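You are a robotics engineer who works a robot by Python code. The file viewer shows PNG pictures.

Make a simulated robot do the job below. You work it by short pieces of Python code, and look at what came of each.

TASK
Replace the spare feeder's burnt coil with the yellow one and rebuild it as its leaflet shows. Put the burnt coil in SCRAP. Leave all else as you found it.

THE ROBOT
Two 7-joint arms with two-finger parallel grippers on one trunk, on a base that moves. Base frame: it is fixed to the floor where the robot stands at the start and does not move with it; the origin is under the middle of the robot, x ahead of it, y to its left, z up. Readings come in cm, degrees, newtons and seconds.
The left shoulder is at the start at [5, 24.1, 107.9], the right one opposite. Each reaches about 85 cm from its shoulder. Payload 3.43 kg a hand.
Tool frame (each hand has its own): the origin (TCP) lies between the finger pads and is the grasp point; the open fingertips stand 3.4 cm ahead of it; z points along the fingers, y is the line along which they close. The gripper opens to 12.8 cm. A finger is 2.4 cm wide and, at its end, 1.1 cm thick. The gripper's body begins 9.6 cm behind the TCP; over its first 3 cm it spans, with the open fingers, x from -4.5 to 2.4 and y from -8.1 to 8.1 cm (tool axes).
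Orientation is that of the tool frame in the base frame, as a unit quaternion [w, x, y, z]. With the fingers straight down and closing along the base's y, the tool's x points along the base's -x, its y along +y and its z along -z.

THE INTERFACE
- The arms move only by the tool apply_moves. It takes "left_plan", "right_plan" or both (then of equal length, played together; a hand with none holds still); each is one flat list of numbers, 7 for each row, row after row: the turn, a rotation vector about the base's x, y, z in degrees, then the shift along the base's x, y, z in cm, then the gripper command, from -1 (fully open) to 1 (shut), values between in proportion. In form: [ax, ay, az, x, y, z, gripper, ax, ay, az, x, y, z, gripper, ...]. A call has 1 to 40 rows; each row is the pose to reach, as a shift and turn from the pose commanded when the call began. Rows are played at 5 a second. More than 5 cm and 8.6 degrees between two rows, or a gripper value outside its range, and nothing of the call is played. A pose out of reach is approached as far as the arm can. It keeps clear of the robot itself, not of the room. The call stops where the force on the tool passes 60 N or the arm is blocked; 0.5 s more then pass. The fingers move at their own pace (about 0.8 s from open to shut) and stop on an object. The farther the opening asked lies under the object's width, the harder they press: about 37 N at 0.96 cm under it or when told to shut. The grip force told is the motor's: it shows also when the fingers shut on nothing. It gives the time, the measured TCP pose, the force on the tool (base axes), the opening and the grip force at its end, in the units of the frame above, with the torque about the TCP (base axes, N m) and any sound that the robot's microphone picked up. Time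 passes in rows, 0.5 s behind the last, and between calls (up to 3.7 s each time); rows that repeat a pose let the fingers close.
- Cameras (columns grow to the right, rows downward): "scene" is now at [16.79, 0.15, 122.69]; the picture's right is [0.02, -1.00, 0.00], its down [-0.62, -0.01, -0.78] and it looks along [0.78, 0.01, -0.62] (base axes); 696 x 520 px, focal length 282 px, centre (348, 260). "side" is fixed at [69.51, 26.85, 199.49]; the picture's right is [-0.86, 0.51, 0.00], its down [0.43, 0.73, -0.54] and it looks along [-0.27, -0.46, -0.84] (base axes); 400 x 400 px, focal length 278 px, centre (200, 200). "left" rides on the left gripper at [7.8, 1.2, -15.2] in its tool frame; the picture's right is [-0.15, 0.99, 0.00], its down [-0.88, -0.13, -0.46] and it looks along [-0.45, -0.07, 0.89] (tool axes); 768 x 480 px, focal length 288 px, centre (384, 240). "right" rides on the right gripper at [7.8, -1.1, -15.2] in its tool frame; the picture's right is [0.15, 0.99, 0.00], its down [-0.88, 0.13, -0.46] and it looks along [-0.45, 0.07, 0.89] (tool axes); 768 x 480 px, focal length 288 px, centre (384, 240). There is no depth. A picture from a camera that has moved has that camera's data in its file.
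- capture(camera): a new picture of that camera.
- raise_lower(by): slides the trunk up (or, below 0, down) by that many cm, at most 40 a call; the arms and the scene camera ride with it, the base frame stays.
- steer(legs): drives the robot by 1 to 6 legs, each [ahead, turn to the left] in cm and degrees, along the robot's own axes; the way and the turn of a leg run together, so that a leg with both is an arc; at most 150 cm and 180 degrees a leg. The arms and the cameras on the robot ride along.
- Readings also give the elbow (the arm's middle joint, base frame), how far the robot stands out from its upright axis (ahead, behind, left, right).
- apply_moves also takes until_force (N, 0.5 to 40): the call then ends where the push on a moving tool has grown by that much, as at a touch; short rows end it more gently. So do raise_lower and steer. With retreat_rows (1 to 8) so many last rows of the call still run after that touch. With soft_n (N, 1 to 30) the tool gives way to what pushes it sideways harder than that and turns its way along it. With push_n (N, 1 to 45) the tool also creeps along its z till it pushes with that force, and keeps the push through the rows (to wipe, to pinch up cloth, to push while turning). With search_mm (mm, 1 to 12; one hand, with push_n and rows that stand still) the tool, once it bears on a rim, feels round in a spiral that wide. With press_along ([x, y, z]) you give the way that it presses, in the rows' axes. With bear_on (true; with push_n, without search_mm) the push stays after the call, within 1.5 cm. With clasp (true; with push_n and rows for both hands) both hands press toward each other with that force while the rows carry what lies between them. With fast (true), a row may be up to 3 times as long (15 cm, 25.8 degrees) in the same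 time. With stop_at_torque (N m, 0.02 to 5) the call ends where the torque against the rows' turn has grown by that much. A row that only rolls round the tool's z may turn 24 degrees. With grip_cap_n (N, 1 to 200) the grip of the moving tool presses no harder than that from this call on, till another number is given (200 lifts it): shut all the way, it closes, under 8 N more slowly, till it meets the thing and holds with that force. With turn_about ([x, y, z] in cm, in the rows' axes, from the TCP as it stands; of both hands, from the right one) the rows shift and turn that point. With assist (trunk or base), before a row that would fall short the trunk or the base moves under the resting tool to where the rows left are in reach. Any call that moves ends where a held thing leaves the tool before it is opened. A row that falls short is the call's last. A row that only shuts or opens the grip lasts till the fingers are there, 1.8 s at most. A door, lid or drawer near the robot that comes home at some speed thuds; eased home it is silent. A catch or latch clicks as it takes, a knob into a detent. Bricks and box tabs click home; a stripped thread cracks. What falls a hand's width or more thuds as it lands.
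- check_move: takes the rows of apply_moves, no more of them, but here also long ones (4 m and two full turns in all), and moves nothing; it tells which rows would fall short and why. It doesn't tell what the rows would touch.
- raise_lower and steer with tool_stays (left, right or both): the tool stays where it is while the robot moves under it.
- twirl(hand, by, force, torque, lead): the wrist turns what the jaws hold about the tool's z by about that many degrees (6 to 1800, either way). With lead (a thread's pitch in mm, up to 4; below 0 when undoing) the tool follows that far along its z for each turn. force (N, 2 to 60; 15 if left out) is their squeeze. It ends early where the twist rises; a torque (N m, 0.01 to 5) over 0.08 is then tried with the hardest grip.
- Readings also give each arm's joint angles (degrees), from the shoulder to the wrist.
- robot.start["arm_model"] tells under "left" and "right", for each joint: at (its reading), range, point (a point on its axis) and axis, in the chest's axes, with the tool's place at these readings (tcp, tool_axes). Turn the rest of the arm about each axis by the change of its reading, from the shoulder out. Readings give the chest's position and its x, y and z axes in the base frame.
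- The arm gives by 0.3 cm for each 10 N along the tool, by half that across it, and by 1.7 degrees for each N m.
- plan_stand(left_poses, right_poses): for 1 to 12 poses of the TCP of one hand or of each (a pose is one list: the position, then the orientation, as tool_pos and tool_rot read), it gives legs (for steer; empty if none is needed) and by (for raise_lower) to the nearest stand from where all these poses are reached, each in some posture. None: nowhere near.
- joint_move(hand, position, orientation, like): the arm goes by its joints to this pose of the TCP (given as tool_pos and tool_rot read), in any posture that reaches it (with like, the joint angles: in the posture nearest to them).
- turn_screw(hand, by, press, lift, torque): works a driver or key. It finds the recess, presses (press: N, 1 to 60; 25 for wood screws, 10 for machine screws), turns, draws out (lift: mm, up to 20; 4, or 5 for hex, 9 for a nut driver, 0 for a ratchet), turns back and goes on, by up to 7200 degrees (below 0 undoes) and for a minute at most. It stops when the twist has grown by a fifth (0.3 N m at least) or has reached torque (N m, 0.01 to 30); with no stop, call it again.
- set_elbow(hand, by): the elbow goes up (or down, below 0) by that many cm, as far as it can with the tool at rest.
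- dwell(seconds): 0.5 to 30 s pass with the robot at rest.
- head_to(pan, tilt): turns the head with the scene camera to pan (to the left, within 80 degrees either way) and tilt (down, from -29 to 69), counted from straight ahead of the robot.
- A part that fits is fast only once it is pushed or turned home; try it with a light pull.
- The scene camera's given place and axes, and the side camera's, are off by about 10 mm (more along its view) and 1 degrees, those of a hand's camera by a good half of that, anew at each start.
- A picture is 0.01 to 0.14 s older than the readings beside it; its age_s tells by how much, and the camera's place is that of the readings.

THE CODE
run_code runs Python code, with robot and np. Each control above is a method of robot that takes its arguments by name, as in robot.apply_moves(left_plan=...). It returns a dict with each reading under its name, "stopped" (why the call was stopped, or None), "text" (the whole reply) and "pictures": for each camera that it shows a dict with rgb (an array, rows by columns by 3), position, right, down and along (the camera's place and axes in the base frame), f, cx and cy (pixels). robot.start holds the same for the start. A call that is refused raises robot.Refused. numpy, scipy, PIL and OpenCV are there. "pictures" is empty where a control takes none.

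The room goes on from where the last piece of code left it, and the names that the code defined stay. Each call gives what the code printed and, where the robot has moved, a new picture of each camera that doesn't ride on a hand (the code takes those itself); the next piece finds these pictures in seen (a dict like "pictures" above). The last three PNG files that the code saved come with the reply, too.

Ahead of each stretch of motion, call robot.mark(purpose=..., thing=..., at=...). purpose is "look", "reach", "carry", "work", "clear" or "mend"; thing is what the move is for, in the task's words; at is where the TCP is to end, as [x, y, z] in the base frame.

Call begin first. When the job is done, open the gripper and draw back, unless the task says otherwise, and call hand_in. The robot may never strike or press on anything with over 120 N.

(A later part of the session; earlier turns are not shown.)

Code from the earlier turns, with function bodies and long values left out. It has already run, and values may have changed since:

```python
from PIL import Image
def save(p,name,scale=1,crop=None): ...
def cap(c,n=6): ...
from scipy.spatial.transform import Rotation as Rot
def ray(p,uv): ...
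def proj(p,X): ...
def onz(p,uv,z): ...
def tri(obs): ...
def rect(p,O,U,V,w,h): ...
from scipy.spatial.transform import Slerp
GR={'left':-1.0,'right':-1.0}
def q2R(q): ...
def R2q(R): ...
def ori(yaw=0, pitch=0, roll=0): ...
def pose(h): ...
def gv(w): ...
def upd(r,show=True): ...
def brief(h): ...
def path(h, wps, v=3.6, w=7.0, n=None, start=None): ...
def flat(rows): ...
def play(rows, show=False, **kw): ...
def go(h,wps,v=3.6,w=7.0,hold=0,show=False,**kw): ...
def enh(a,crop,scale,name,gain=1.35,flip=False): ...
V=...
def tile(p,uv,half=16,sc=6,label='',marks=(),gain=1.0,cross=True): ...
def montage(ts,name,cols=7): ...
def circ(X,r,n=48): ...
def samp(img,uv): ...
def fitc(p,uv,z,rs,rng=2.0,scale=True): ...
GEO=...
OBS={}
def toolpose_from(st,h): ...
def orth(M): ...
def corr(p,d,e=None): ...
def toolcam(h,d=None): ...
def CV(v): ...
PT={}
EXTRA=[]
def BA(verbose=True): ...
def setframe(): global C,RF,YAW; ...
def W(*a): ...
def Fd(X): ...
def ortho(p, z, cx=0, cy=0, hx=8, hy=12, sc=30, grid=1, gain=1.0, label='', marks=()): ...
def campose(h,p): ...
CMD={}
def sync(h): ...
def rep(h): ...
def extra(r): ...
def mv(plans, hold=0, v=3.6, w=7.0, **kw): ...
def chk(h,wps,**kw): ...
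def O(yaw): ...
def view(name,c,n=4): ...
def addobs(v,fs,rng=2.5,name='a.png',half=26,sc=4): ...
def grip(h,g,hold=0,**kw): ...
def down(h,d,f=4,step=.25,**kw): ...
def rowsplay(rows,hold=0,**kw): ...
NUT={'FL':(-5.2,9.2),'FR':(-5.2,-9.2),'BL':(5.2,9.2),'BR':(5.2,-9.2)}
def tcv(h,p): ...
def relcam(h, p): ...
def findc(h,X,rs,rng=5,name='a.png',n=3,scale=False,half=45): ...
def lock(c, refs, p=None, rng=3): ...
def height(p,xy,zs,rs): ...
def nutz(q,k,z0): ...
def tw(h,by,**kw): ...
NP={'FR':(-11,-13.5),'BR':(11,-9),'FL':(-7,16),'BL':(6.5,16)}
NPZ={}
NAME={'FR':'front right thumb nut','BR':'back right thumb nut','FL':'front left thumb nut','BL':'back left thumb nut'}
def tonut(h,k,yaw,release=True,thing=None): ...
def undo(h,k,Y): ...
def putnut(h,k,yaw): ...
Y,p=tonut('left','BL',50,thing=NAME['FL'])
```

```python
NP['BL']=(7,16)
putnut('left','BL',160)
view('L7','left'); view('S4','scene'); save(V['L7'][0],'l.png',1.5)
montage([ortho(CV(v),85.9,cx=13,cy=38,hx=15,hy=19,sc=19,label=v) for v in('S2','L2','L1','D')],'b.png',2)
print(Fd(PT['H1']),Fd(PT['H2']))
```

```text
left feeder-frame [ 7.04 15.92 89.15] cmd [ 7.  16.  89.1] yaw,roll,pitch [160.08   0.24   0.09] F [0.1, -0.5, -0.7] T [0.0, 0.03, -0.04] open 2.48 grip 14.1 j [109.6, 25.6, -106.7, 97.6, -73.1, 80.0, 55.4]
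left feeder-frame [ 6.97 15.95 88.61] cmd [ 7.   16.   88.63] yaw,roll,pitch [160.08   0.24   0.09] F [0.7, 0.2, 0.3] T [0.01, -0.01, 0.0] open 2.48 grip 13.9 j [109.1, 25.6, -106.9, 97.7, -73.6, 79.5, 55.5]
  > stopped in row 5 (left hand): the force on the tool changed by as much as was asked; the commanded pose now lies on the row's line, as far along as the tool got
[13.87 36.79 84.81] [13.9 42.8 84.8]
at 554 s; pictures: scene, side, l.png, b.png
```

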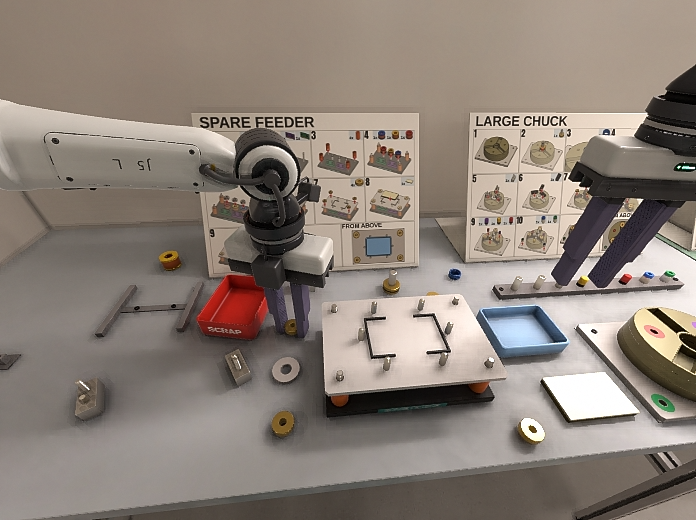

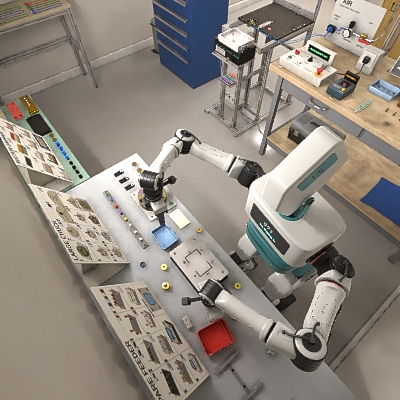

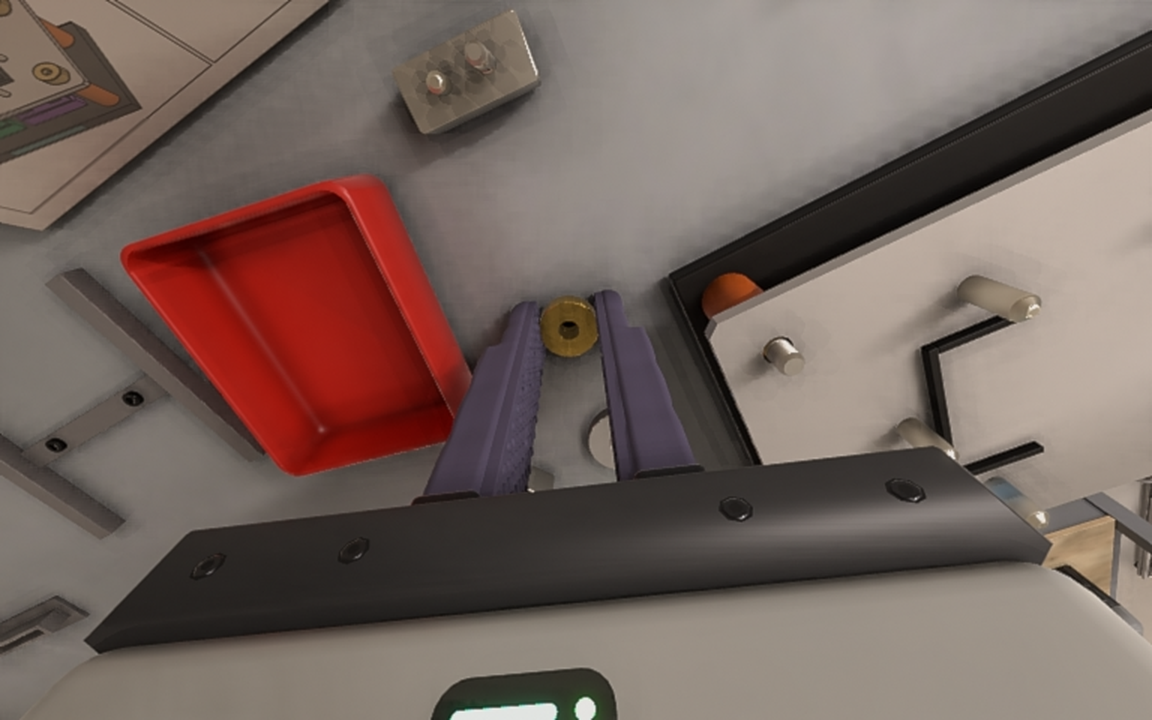

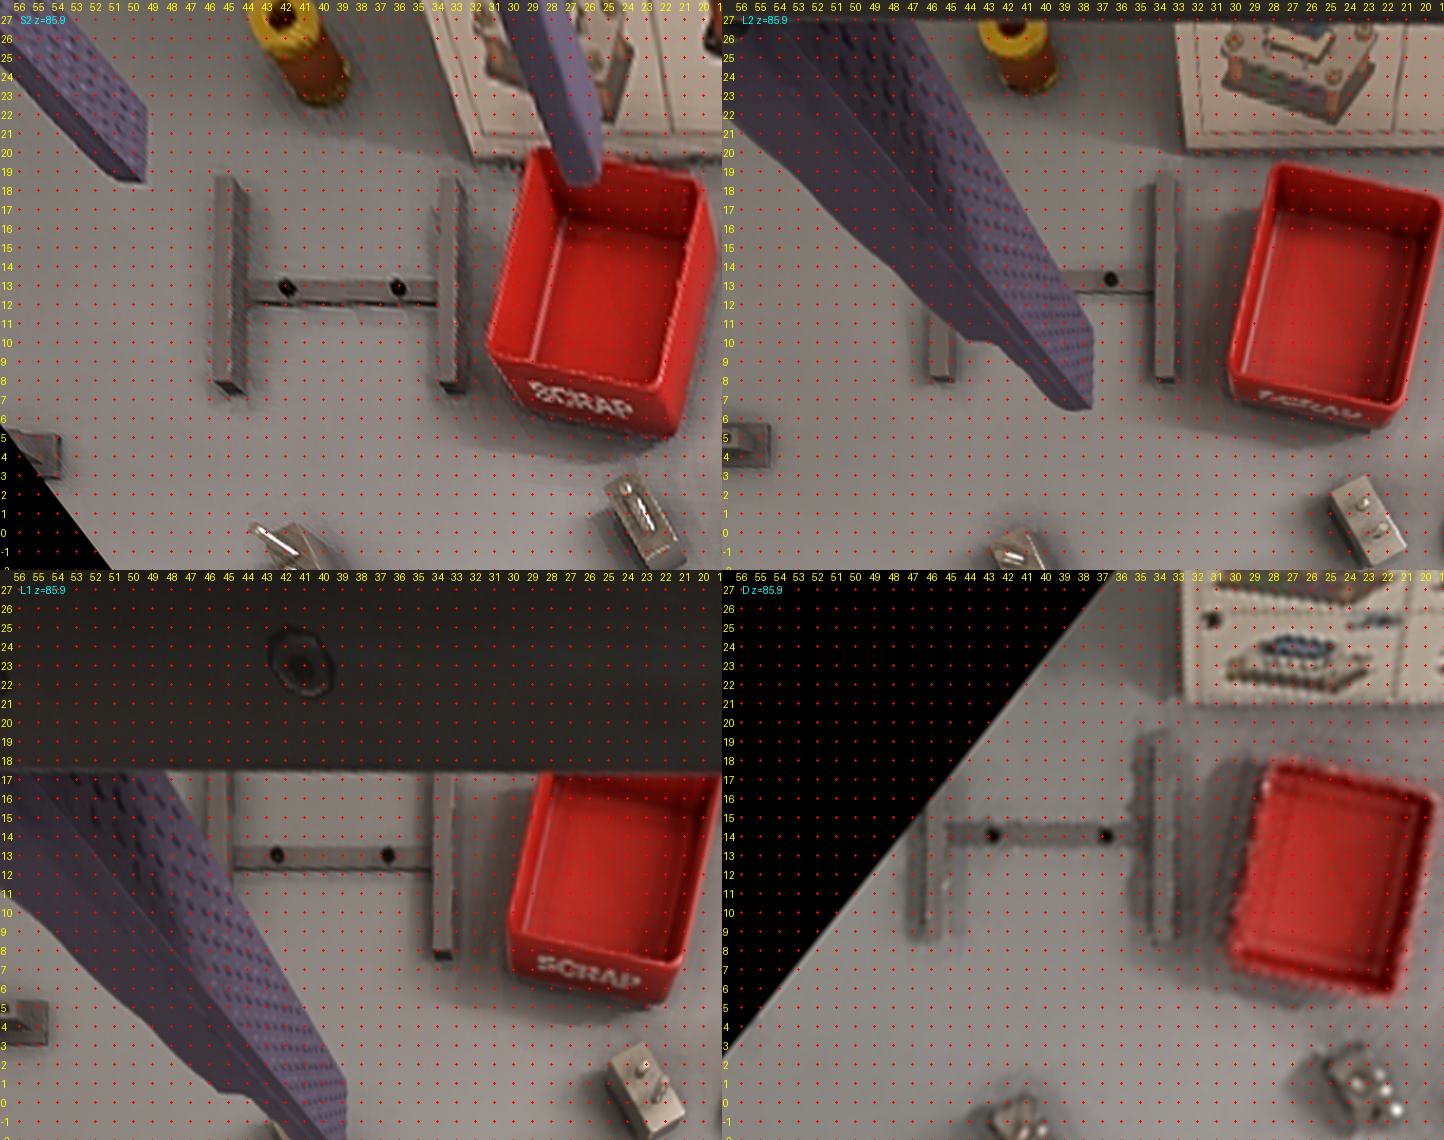

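```python
view('R9','right')
for k in NUT:
    PT['s'+k]=W(*NUT[k],92.2); GEO['s'+k]=(92.2,[.33])
addobs('L4',['FL','BL','W','H2','sFR','sBR'],name='a.png',rng=3,half=18,sc=6)
addobs('L5',['W','sFL'],name='b.png',rng=4,half=18,sc=6)
addobs('L7',['H1','H2','sBL'],name='c.png',rng=4,half=18,sc=6)
ims=[Image.open(n).copy() for n in('a.png','b.png','c.png')]
addobs('R8',['SB','sBR'],name='b.png',rng=4,half=18,sc=6);ims.append(Image.open('b.png').copy())
addobs('L6',['BL'],name='b.png',rng=4,half=18,sc=6);ims.append(Image.open('b.png').copy())
addobs('S4',['sFL','sFR','sBL','sBR','W','H1'],name='b.png',rng=1.5,half=18,sc=6);ims.append(Image.open('b.png').copy())
M=Image.new('RGB',(1296,216*4));M.paste(ims[0],(0,0));M.paste(ims[1],(0,216));M.paste(ims[2],(432,216));M.paste(ims[3],(0,432));M.paste(ims[4],(432,432));M.paste(ims[5],(0,648));M.save('m.png')
save(V['R9'][0],'r.png',1.5)
```

```text
L4 FL pred err [0.14 0.69]
L4 BL pred err [-0.18 -0.65]
L4 W pred err [-0.61  0.06]
L4 H2 pred err [-1.24 -0.7 ]
L4 sFR pred err [0.15 0.58]
L4 sBR pred err [ 0.24 -0.96]
L5 W pred err [-2.15  5.  ]
L5 sFL pred err [-3.12 -4.24]
L7 H1 pred err [-1.78  4.79]
L7 H2 pred err [-1.86  4.59]
L7 sBL pred err [-4.7   3.79]
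R8 SB pred err [1.53 5.86]
R8 sBR pred err [-1.8   0.99]
L6 BL pred err [2.7  1.98]
S4 sFL pred err [-0.07  0.02]
S4 sFR pred err [ 0.18 -0.03]
S4 sBL pred err [0.24 0.85]
S4 sBR pred err [-0.82  0.22]
S4 W pred err [-0.13 -0.12]
S4 H1 pred err [-0.12 -0.02]
at 554 s; pictures: b.png, m.png, r.png
```

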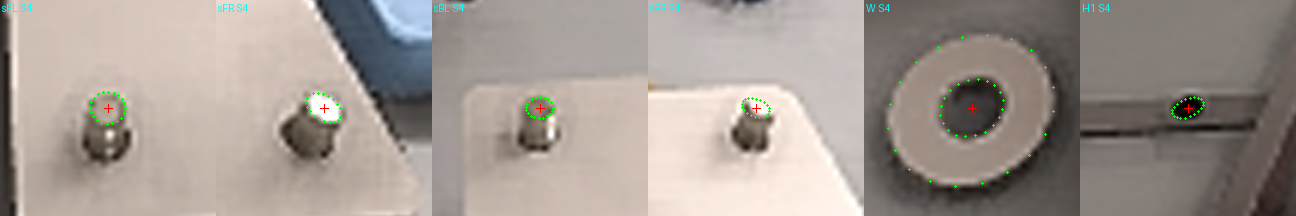

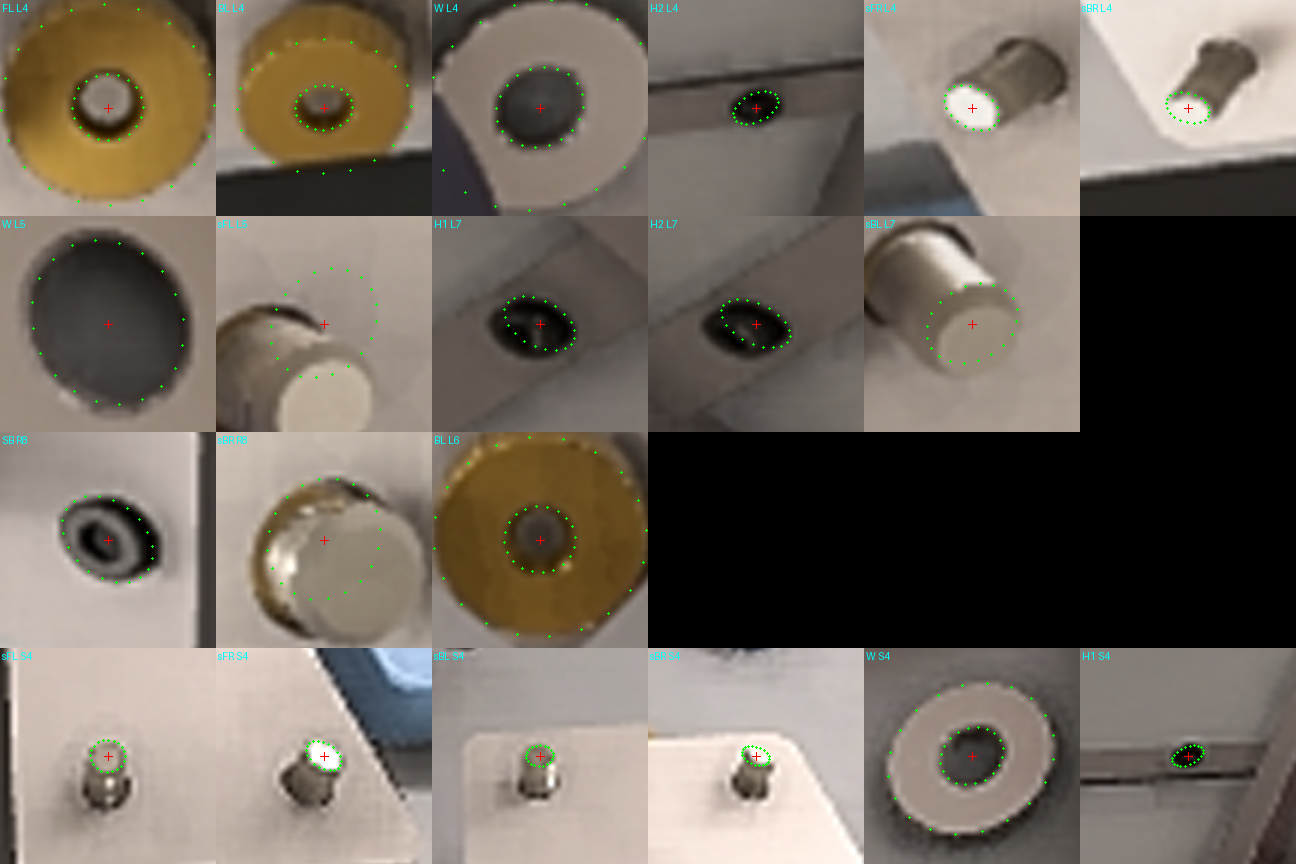

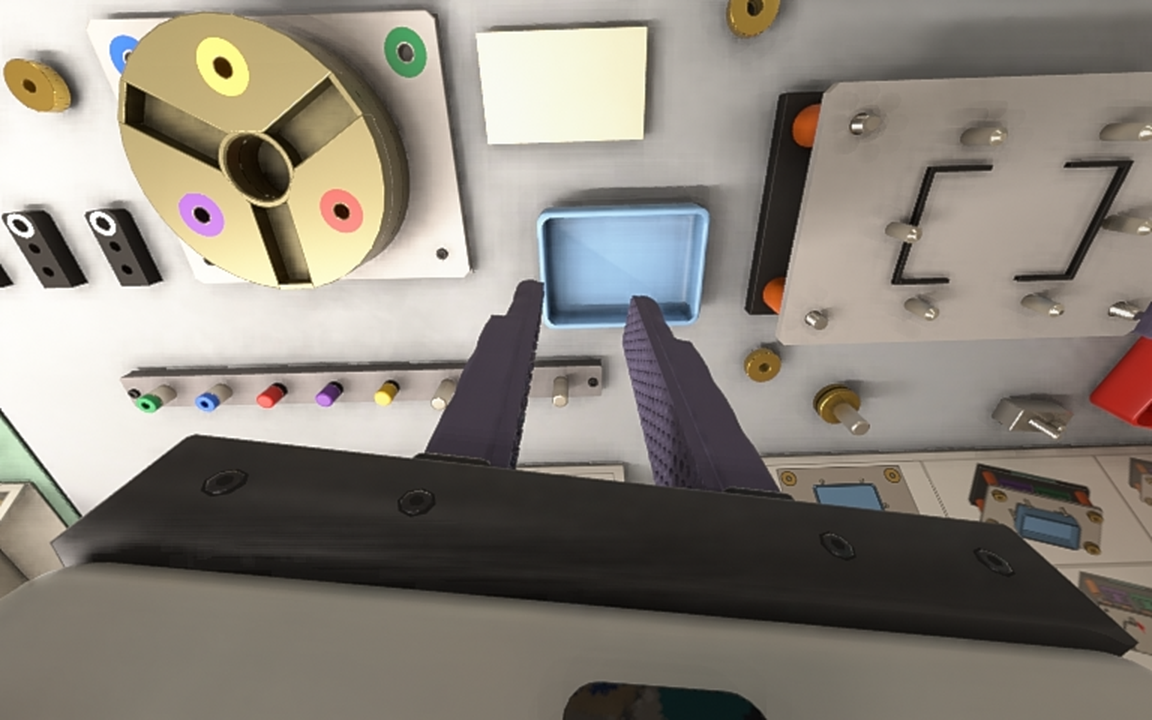

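```python
for k in NUT: GEO['s'+k]=(92.2,[.29])
ts=[]
for (f,v),uv in {('sFL','L5'):(510,156),('sBL','L7'):(526.7,240.7),('sBR','R8'):(450,126.7),('sFR','R9'):(573.5,83.5),('sBR','R9'):(544,214),('CG','R9'):(270.7,34.7),('CR','R9'):(228,140.7),('CB','R9'):(294.7,169.3),('SB','R9'):(395.3,255.3)}.items():
    p=CV(v); x=fitc(p,uv,PT[f][2],GEO[f][1],rng=2); OBS[(f,v)]=x[:2]; X=onz(p,x[:2],PT[f][2])
    ts.append(tile(p,x[:2],half=18,sc=6,label=f'{f} {v} {x[2]:.2f}',marks=[proj(p,circ(X,r*x[2],16)) for r in GEO[f][1]]))
montage(ts,'a.png',5)
OBS[('H1','L7')]=OBS[('H1','L7')]+[-1.3,.3]; OBS[('H2','L7')]=OBS[('H2','L7')]+[-1.7,.5]
EXTRA[:]=[lambda X:np.concatenate([(X[k][:2]-X['s'+k][:2])/.03 for k in NUT]),
 lambda X:np.array([X[k][2]-X['FL'][2] for k in('FR','BL','BR')]+[X['s'+k][2]-X['sFL'][2] for k in('FR','BL','BR')])/.03,
 lambda X:np.array([np.linalg.norm(X['FL']-X['BR'])-np.linalg.norm(X['FR']-X['BL'])])/.03]
BA()
print([Fd(PT[k]) for k in NUT])
```

```text
cost 103.12922382927098 391
scene [ 0.19  0.47 -0.2   0.1   0.19 -1.48] [0.08 0.11 0.07 0.13 0.09 0.08]
side [-0.3   0.19 -0.45  0.34  0.27  0.69] [0.7  0.6  0.25 0.3  0.32 0.21]
left [ 0.15  0.08  0.5  -0.5   0.34  0.03] [0.04 0.04 0.06 0.11 0.08 0.08]
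right [-0.5   0.52  0.83 -0.11  0.5   0.19] [0.05 0.05 0.07 0.11 0.11 0.09]
BL [53.95  2.05 92.61] [0.03 0.02 0.07]
BR [ 56.39 -16.2   92.62] [0.04 0.04 0.07]
CB [ 55.96 -39.8   86.26] [0.08 0.09 0.11]
CG [ 44.71 -41.45  86.13] [0.07 0.08 0.1 ]
CR [ 53.04 -44.29  90.26] [0.08 0.1  0.11]
FL [43.65  0.68 92.61] [0.03 0.03 0.07]
FR [ 46.1  -17.59  92.6 ] [0.04 0.04 0.07]
H1 [58.86 30.4  85.3 ] [0.06 0.06 0.09]
H2 [58.1  36.35 85.29] [0.07 0.08 0.09]
SB [ 65.05 -28.32  86.31] [0.07 0.07 0.09]
W [47.75  8.52 85.53] [0.03 0.03 0.08]
sBL [53.96  2.04 92.17] [0.04 0.03 0.07]
sBR [ 56.39 -16.21  92.18] [0.04 0.04 0.07]
sFL [43.64  0.68 92.17] [0.04 0.03 0.07]
sFR [ 46.16 -17.64  92.14] [0.04 0.04 0.07]
 big sBR R9 [0.21 3.1 ]
 big SB R9 [-0.76 -0.5 ]
left [ 0.03  0.28  0.75  1.06 -0.4   0.02 -0.31  1.13]
right [ 0.96 -0.    0.78  1.17 -2.16 -0.08 -2.53  1.09]
{'D': [0.0, 0.0, 0.0, -0.0, 0.0, -0.0], 'L0': [-0.03, 0.04, -0.0, 0.0, 0.03, 0.03], 'L1': [0.04, -0.01, -0.1, -0.0, 0.01, -0.05], 'L2': [-0.07, -0.0, 0.02, -0.05, 0.04, 0.0], 'L3': [-0.07, 0.02, 0.03, -0.07, 0.04, 0.0], 'L4': [0.02, 0.01, 0.03, 0.21, -0.03, 0.02], 'L5': [0.15, -0.07, -0.08, -0.03, -0.02, 0.03], 'L6': [0.06, -0.05, 0.0, -0.03, -0.03, -0.02], 'L7': [0.0, -0.01, 0.02, -0.03, -0.0, -0.03], 'R0': [0.0, -0.04, 0.0, -0.04, -0.01, -0.03], 'R2': [0.01, -0.03, -0.11, -0.09, 0.01, -0.03], 'R3': [-0.0, -0.0, -0.01, 0.01, 0.01, 0.0], 'R4': [0.05, 0.12, -0.0, 0.05, -0.03, 0.01], 'R5': [0.02, 0.03, 0.1, -0.01, -0.01, 0.07], 'R8': [-0.09, -0.03, -0.05, 0.01, 0.02, 0.06], 'R9': [-0.08, 0.06, 0.34, 0.19, 0.06, -0.04], 'S0': [0.01, -0.01, -0.02, -0.01, -0.0, 0.03], 'S2': [0.01, 0.0, 0.02, -0.01, 0.0, 0.0], 'S3': [-0.0, 0.0, 0.02, -0.0, -0.0, 0.0], 'S4': [-0.02, 0.0, -0.02, 0.02, 0.0, -0.04]}
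[array([-5.2 ,  9.28, 92.61]), array([-5.14, -9.15, 92.6 ]), array([ 5.19,  9.31, 92.61]), array([ 5.25, -9.11, 92.62])]
at 554 s; pictures: a.png
```

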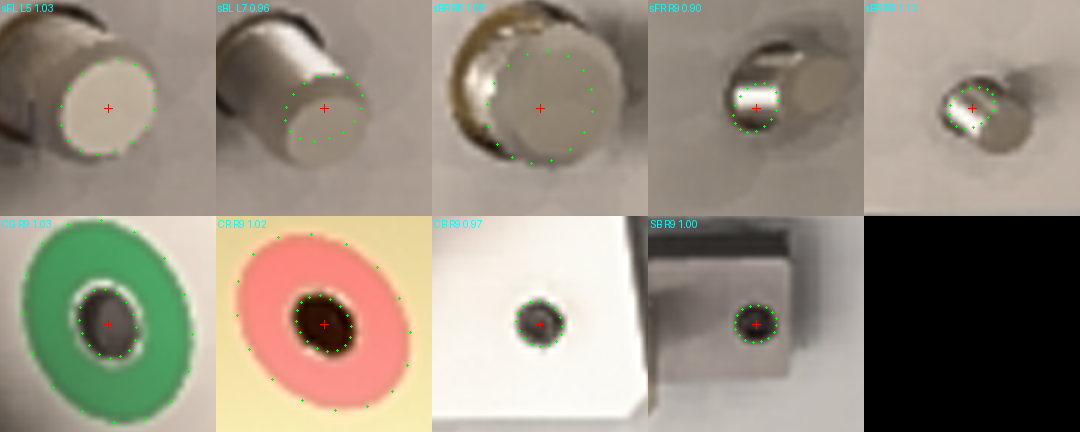

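```python
for k,d in {('sBL','L7'):(.2,3.7),('sBR','R8'):(1.2,-.2),('sFR','R9'):(10.6,-3.8),('sBR','R9'):(5.0,3.1)}.items(): OBS[k]=OBS[k]+d
BA()
print([Fd(PT[k]) for k in NUT])
```

```text
cost 57.23650043998924 391
scene [ 0.2   0.45 -0.17  0.07  0.15 -1.46] [0.07 0.1  0.07 0.13 0.09 0.08]
side [ 0.18 -0.02 -0.49  0.24  0.03  0.73] [0.69 0.6  0.25 0.3  0.32 0.21]
left [ 0.15  0.07  0.46 -0.5   0.38  0.03] [0.04 0.04 0.06 0.1  0.08 0.08]
right [-0.46  0.5   0.85 -0.15  0.36  0.12] [0.05 0.05 0.06 0.11 0.1  0.09]
BL [53.92  2.06 92.62] [0.03 0.03 0.07]
BR [ 56.36 -16.17  92.62] [0.04 0.04 0.07]
CB [ 56.11 -39.97  86.03] [0.07 0.08 0.11]
CG [ 44.83 -41.64  85.88] [0.06 0.07 0.1 ]
CR [ 53.16 -44.43  90.08] [0.07 0.09 0.11]
FL [43.64  0.69 92.63] [0.03 0.03 0.06]
FR [ 46.06 -17.54  92.62] [0.03 0.04 0.07]
H1 [58.88 30.43 85.26] [0.06 0.06 0.09]
H2 [58.11 36.38 85.27] [0.06 0.08 0.09]
SB [ 65.13 -28.44  86.19] [0.06 0.06 0.08]
W [47.73  8.52 85.54] [0.03 0.03 0.08]
sBL [53.91  2.05 92.3 ] [0.04 0.03 0.07]
sBR [ 56.36 -16.2   92.28] [0.04 0.04 0.07]
sFL [43.63  0.69 92.31] [0.03 0.03 0.07]
sFR [ 46.05 -17.52  92.33] [0.04 0.04 0.07]
 big sBR S4 [0.77 0.16]
left [ 0.14  0.37  0.84  1.1  -0.63  0.18 -0.53  1.22]
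right [ 1.02 -0.05  0.85  1.13 -1.84  0.03 -2.25  1.25]
{'D': [-0.0, 0.0, 0.0, -0.0, -0.0, -0.0], 'L0': [-0.03, 0.03, -0.01, 0.01, 0.04, 0.02], 'L1': [0.05, -0.02, -0.1, 0.01, 0.03, -0.06], 'L2': [-0.07, -0.02, 0.01, -0.02, 0.04, 0.01], 'L3': [-0.07, -0.0, 0.02, -0.05, 0.04, 0.01], 'L4': [0.0, 0.04, 0.04, 0.12, -0.04, 0.0], 'L5': [0.1, -0.07, -0.03, -0.03, -0.03, 0.01], 'L6': [0.04, -0.04, -0.0, -0.02, -0.02, -0.01], 'L7': [0.04, -0.05, 0.01, -0.01, -0.01, 0.02], 'R0': [-0.01, 0.0, -0.0, 0.0, 0.01, 0.0], 'R2': [-0.01, -0.01, -0.07, -0.03, 0.02, -0.02], 'R3': [-0.01, 0.02, -0.0, 0.03, 0.01, -0.01], 'R4': [0.04, 0.14, 0.01, 0.06, -0.03, 0.02], 'R5': [0.01, 0.05, 0.11, 0.01, -0.01, 0.06], 'R8': [-0.09, -0.04, -0.02, -0.01, 0.02, 0.02], 'R9': [0.01, -0.01, 0.04, 0.02, -0.01, -0.05], 'S0': [0.01, -0.0, -0.02, -0.0, 0.01, 0.01], 'S2': [0.01, -0.0, 0.01, -0.0, 0.0, 0.01], 'S3': [-0.0, -0.0, 0.0, 0.0, -0.0, 0.01], 'S4': [-0.01, 0.01, 0.01, -0.0, -0.0, -0.02]}
[array([-5.22,  9.29, 92.63]), array([-5.17, -9.1 , 92.62]), array([ 5.16,  9.32, 92.62]), array([ 5.23, -9.07, 92.62])]
at 554 s; pictures: none, as the robot has not moved
```

```python
setframe(); ZN=92.58
PSI=128.2
robot.mark(purpose='clear',thing=NAME['BL'],at=list(CMD['left'][0]+[0,0,5]))
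grip('left',gv(3.7),hold=1)
p0=CMD['left'][0]
robot.mark(purpose='reach',thing="spare feeder's top plate",at=list(W(0,0,94.95)))
mv({'left':[(p0+[0,0,4],None,None),(W(6,13.5,97.8),None,gv(5)),(W(3,7,98.6),None,-1),(W(0,0,97.6),O(PSI),-1)]},hold=2,grip_cap_n=200)
view('L8','left'); p=relcam('left',V['L8'][0]); save(p,'l.png',2)
def pinview(p,name,pins=pins,z0=91.3,off=(0,0),half=19):
    ts=[]
    for q in pins:
        q=np.array(q)+off
        ts.append(tile(p,proj(p,W(*q,z0+.9)),half=half,sc=10,label=f'{q}',cross=False,gain=1.2,marks=[proj(p,circ(W(*q,z0),.4,12)),proj(p,circ(W(*q,z0+1.45),.4,12)),proj(p,circ(W(*q,z0+1.9),.14,8))]))
    montage(ts,name,3)
pinview(p,'a.png')
```

```text
[50.   -7.74  0.  ] 7.594296839080202
left feeder-frame [ 7.05 15.84 88.68] cmd [ 7.05 15.87 88.63] yaw,roll,pitch [159.89   0.24   0.09] F [-1.0, 1.0, -0.4] T [0.01, -0.02, -0.01] open 3.67 grip 0.0 j [109.2, 25.6, -106.9, 97.8, -73.6, 79.5, 55.7]
left feeder-frame [-0.21  0.13 97.64] cmd [ 0.   0.  97.6] yaw,roll,pitch [128.1    0.09   0.21] F [-0.5, 0.8, 0.1] T [0.01, -0.01, 0.01] open 12.76 grip 0.0 j [114.1, -1.3, -94.4, 79.8, -65.2, 89.9, 35.7]
at 558 s; pictures: scene, side, l.png, a.png
```

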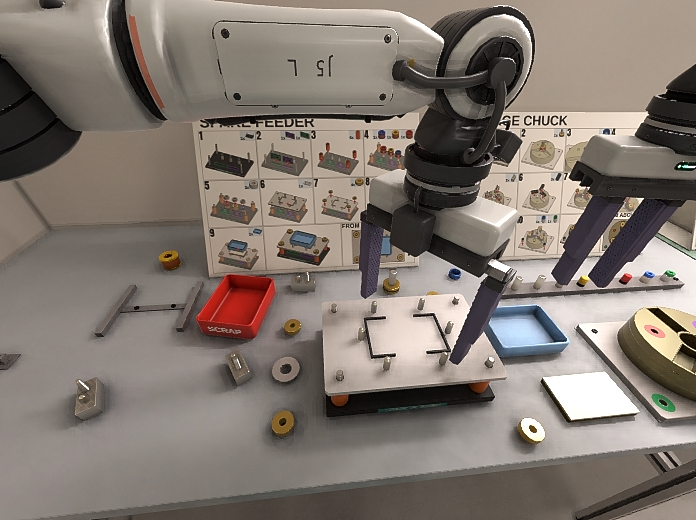

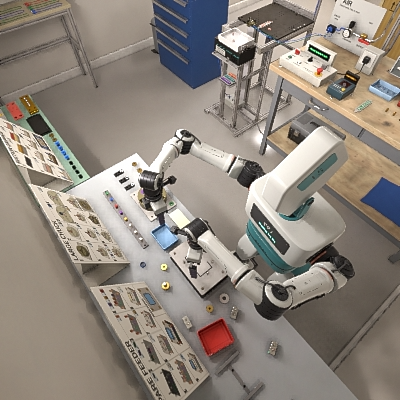

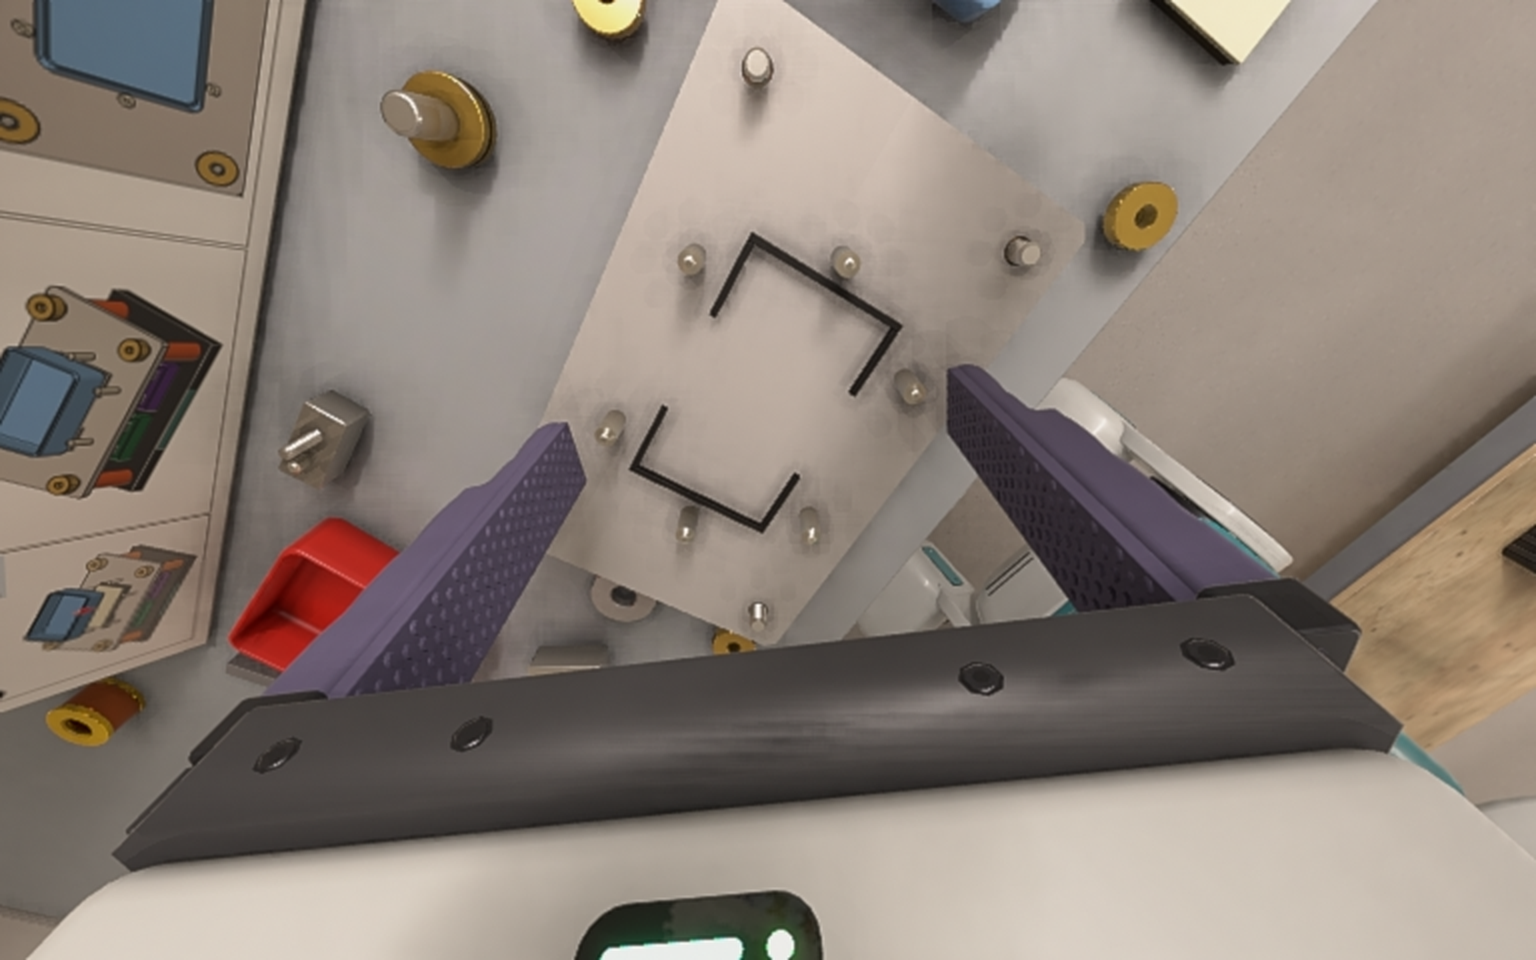

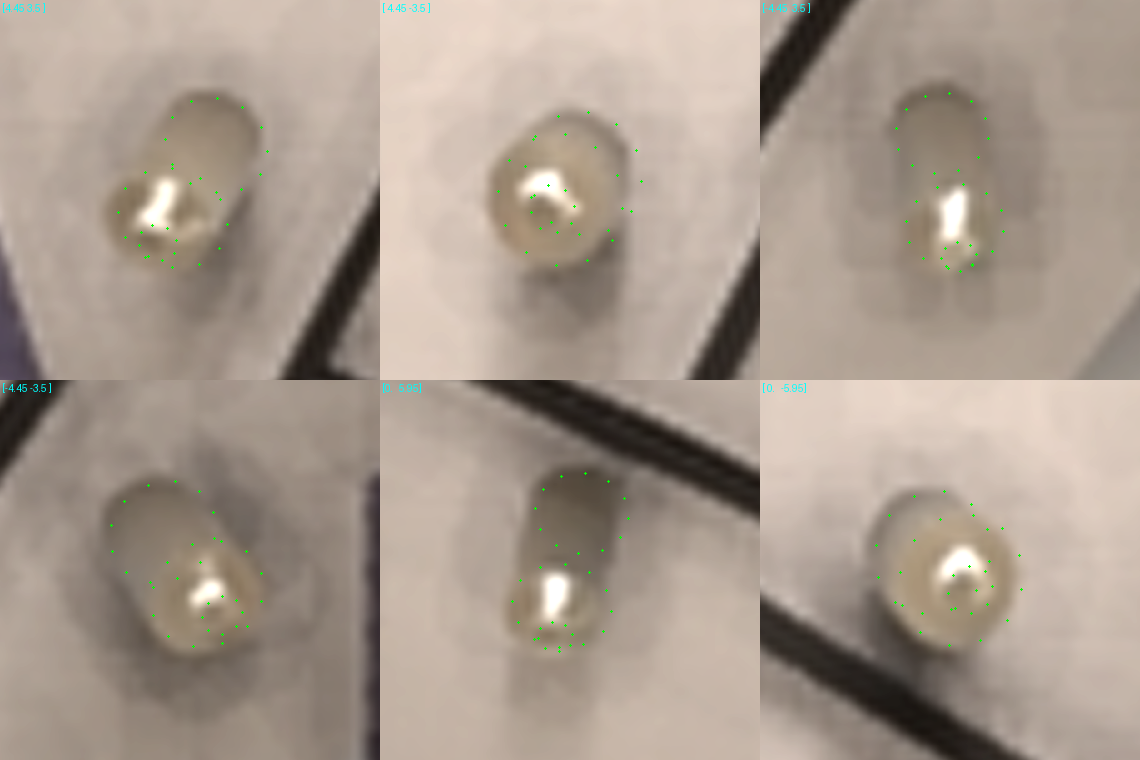

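```python
def line(h,X,step=.4,g=None,**kw):
    d=np.array(X)-CMD[h][0]; n=max(1,int(np.ceil(np.linalg.norm(d)/step)))
    return rowsplay({h:[[0,0,0,*(d*(i+1)/n),GR[h] if g is None else g] for i in range(n)]},**kw)
r=line('left',W(.05,.04,94.92),until_force=4)
if not r['stopped']:
    grip('left',1,hold=2,grip_cap_n=200)
PLATE_G=CMD['left']
view('L9','left'); p=relcam('left',V['L9'][0]); save(p,'l.png',2)
```

```text
left feeder-frame [-0.03  0.03 94.98] cmd [ 0.05  0.04 94.92] yaw,roll,pitch [128.25   0.13   0.32] F [0.1, 0.2, 0.1] T [-0.03, 0.0, -0.02] open 12.76 grip 0.1 j [111.9, -1.0, -96.1, 81.8, -67.1, 87.2, 36.8]
left feeder-frame [ 0.01  0.03 94.97] cmd [ 0.05  0.04 94.92] yaw,roll,pitch [128.25   0.13   0.32] F [-0.1, -0.2, 0.0] T [0.0, 0.0, 0.02] open 12.09 grip 36.6 j [111.9, -1.0, -96.1, 81.8, -67.1, 87.2, 36.8]
at 561 s; pictures: scene, side, l.png
```

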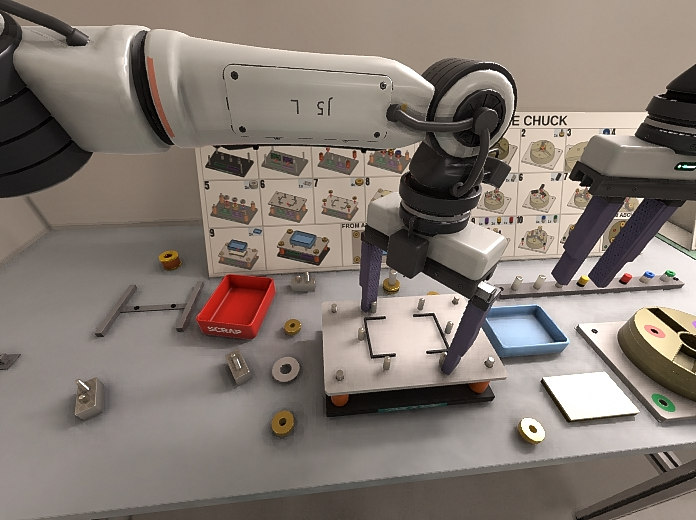

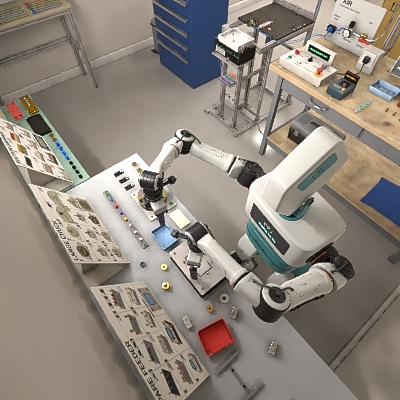

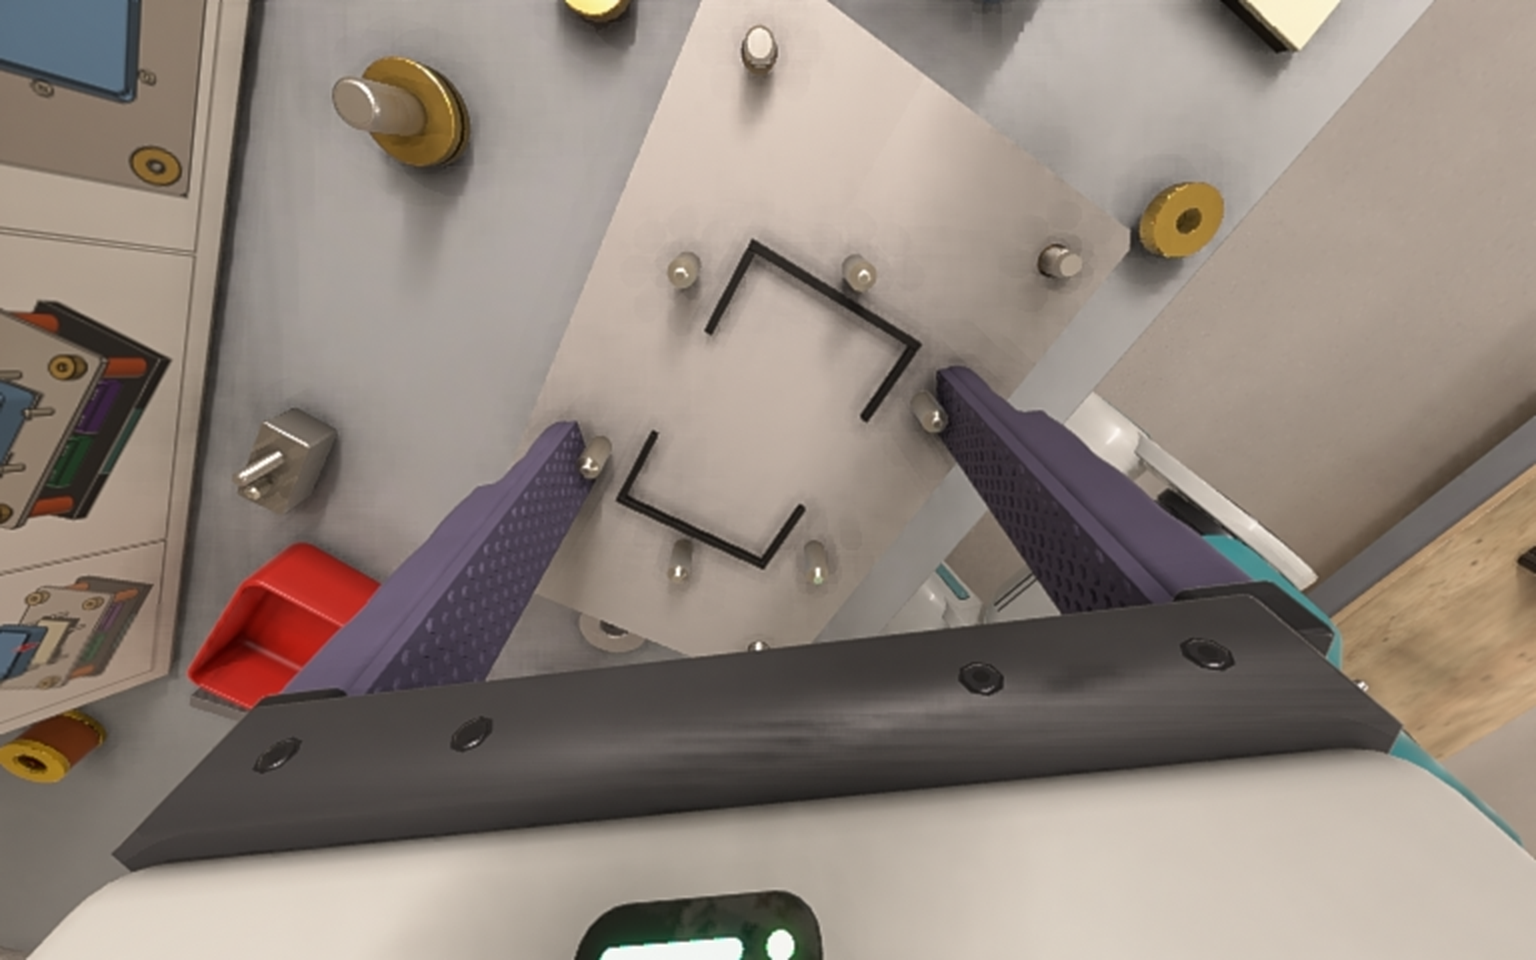

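```python
robot.mark(purpose='carry',thing="spare feeder's top plate",at=list(W(12.5,43,89.6)))
r=line('left',CMD['left'][0]+[0,0,3.0],step=.3,until_force=18,hold=2)
print(r.get('left_mean force'))
view('L10','left'); save(V['L10'][0],'l.png',2)
view('S5','scene'); save(V['S5'][0],'s.png',4,(270,230,620,440))
view('t','right'); save(V['t'][0],'r.png',4,(450,10,768,300))
```

```text
left feeder-frame [ 0.14  0.12 98.01] cmd [ 0.05  0.04 97.92] yaw,roll,pitch [128.25   0.13   0.32] F [0.1, 0.5, -5.1] T [-0.02, -0.01, 0.04] open 12.09 grip 36.9 j [114.2, -1.3, -94.0, 79.2, -65.2, 90.5, 35.4]
[0.5, -0.26, -4.79]
at 563 s; pictures: scene, side, l.png, s.png, r.png
```

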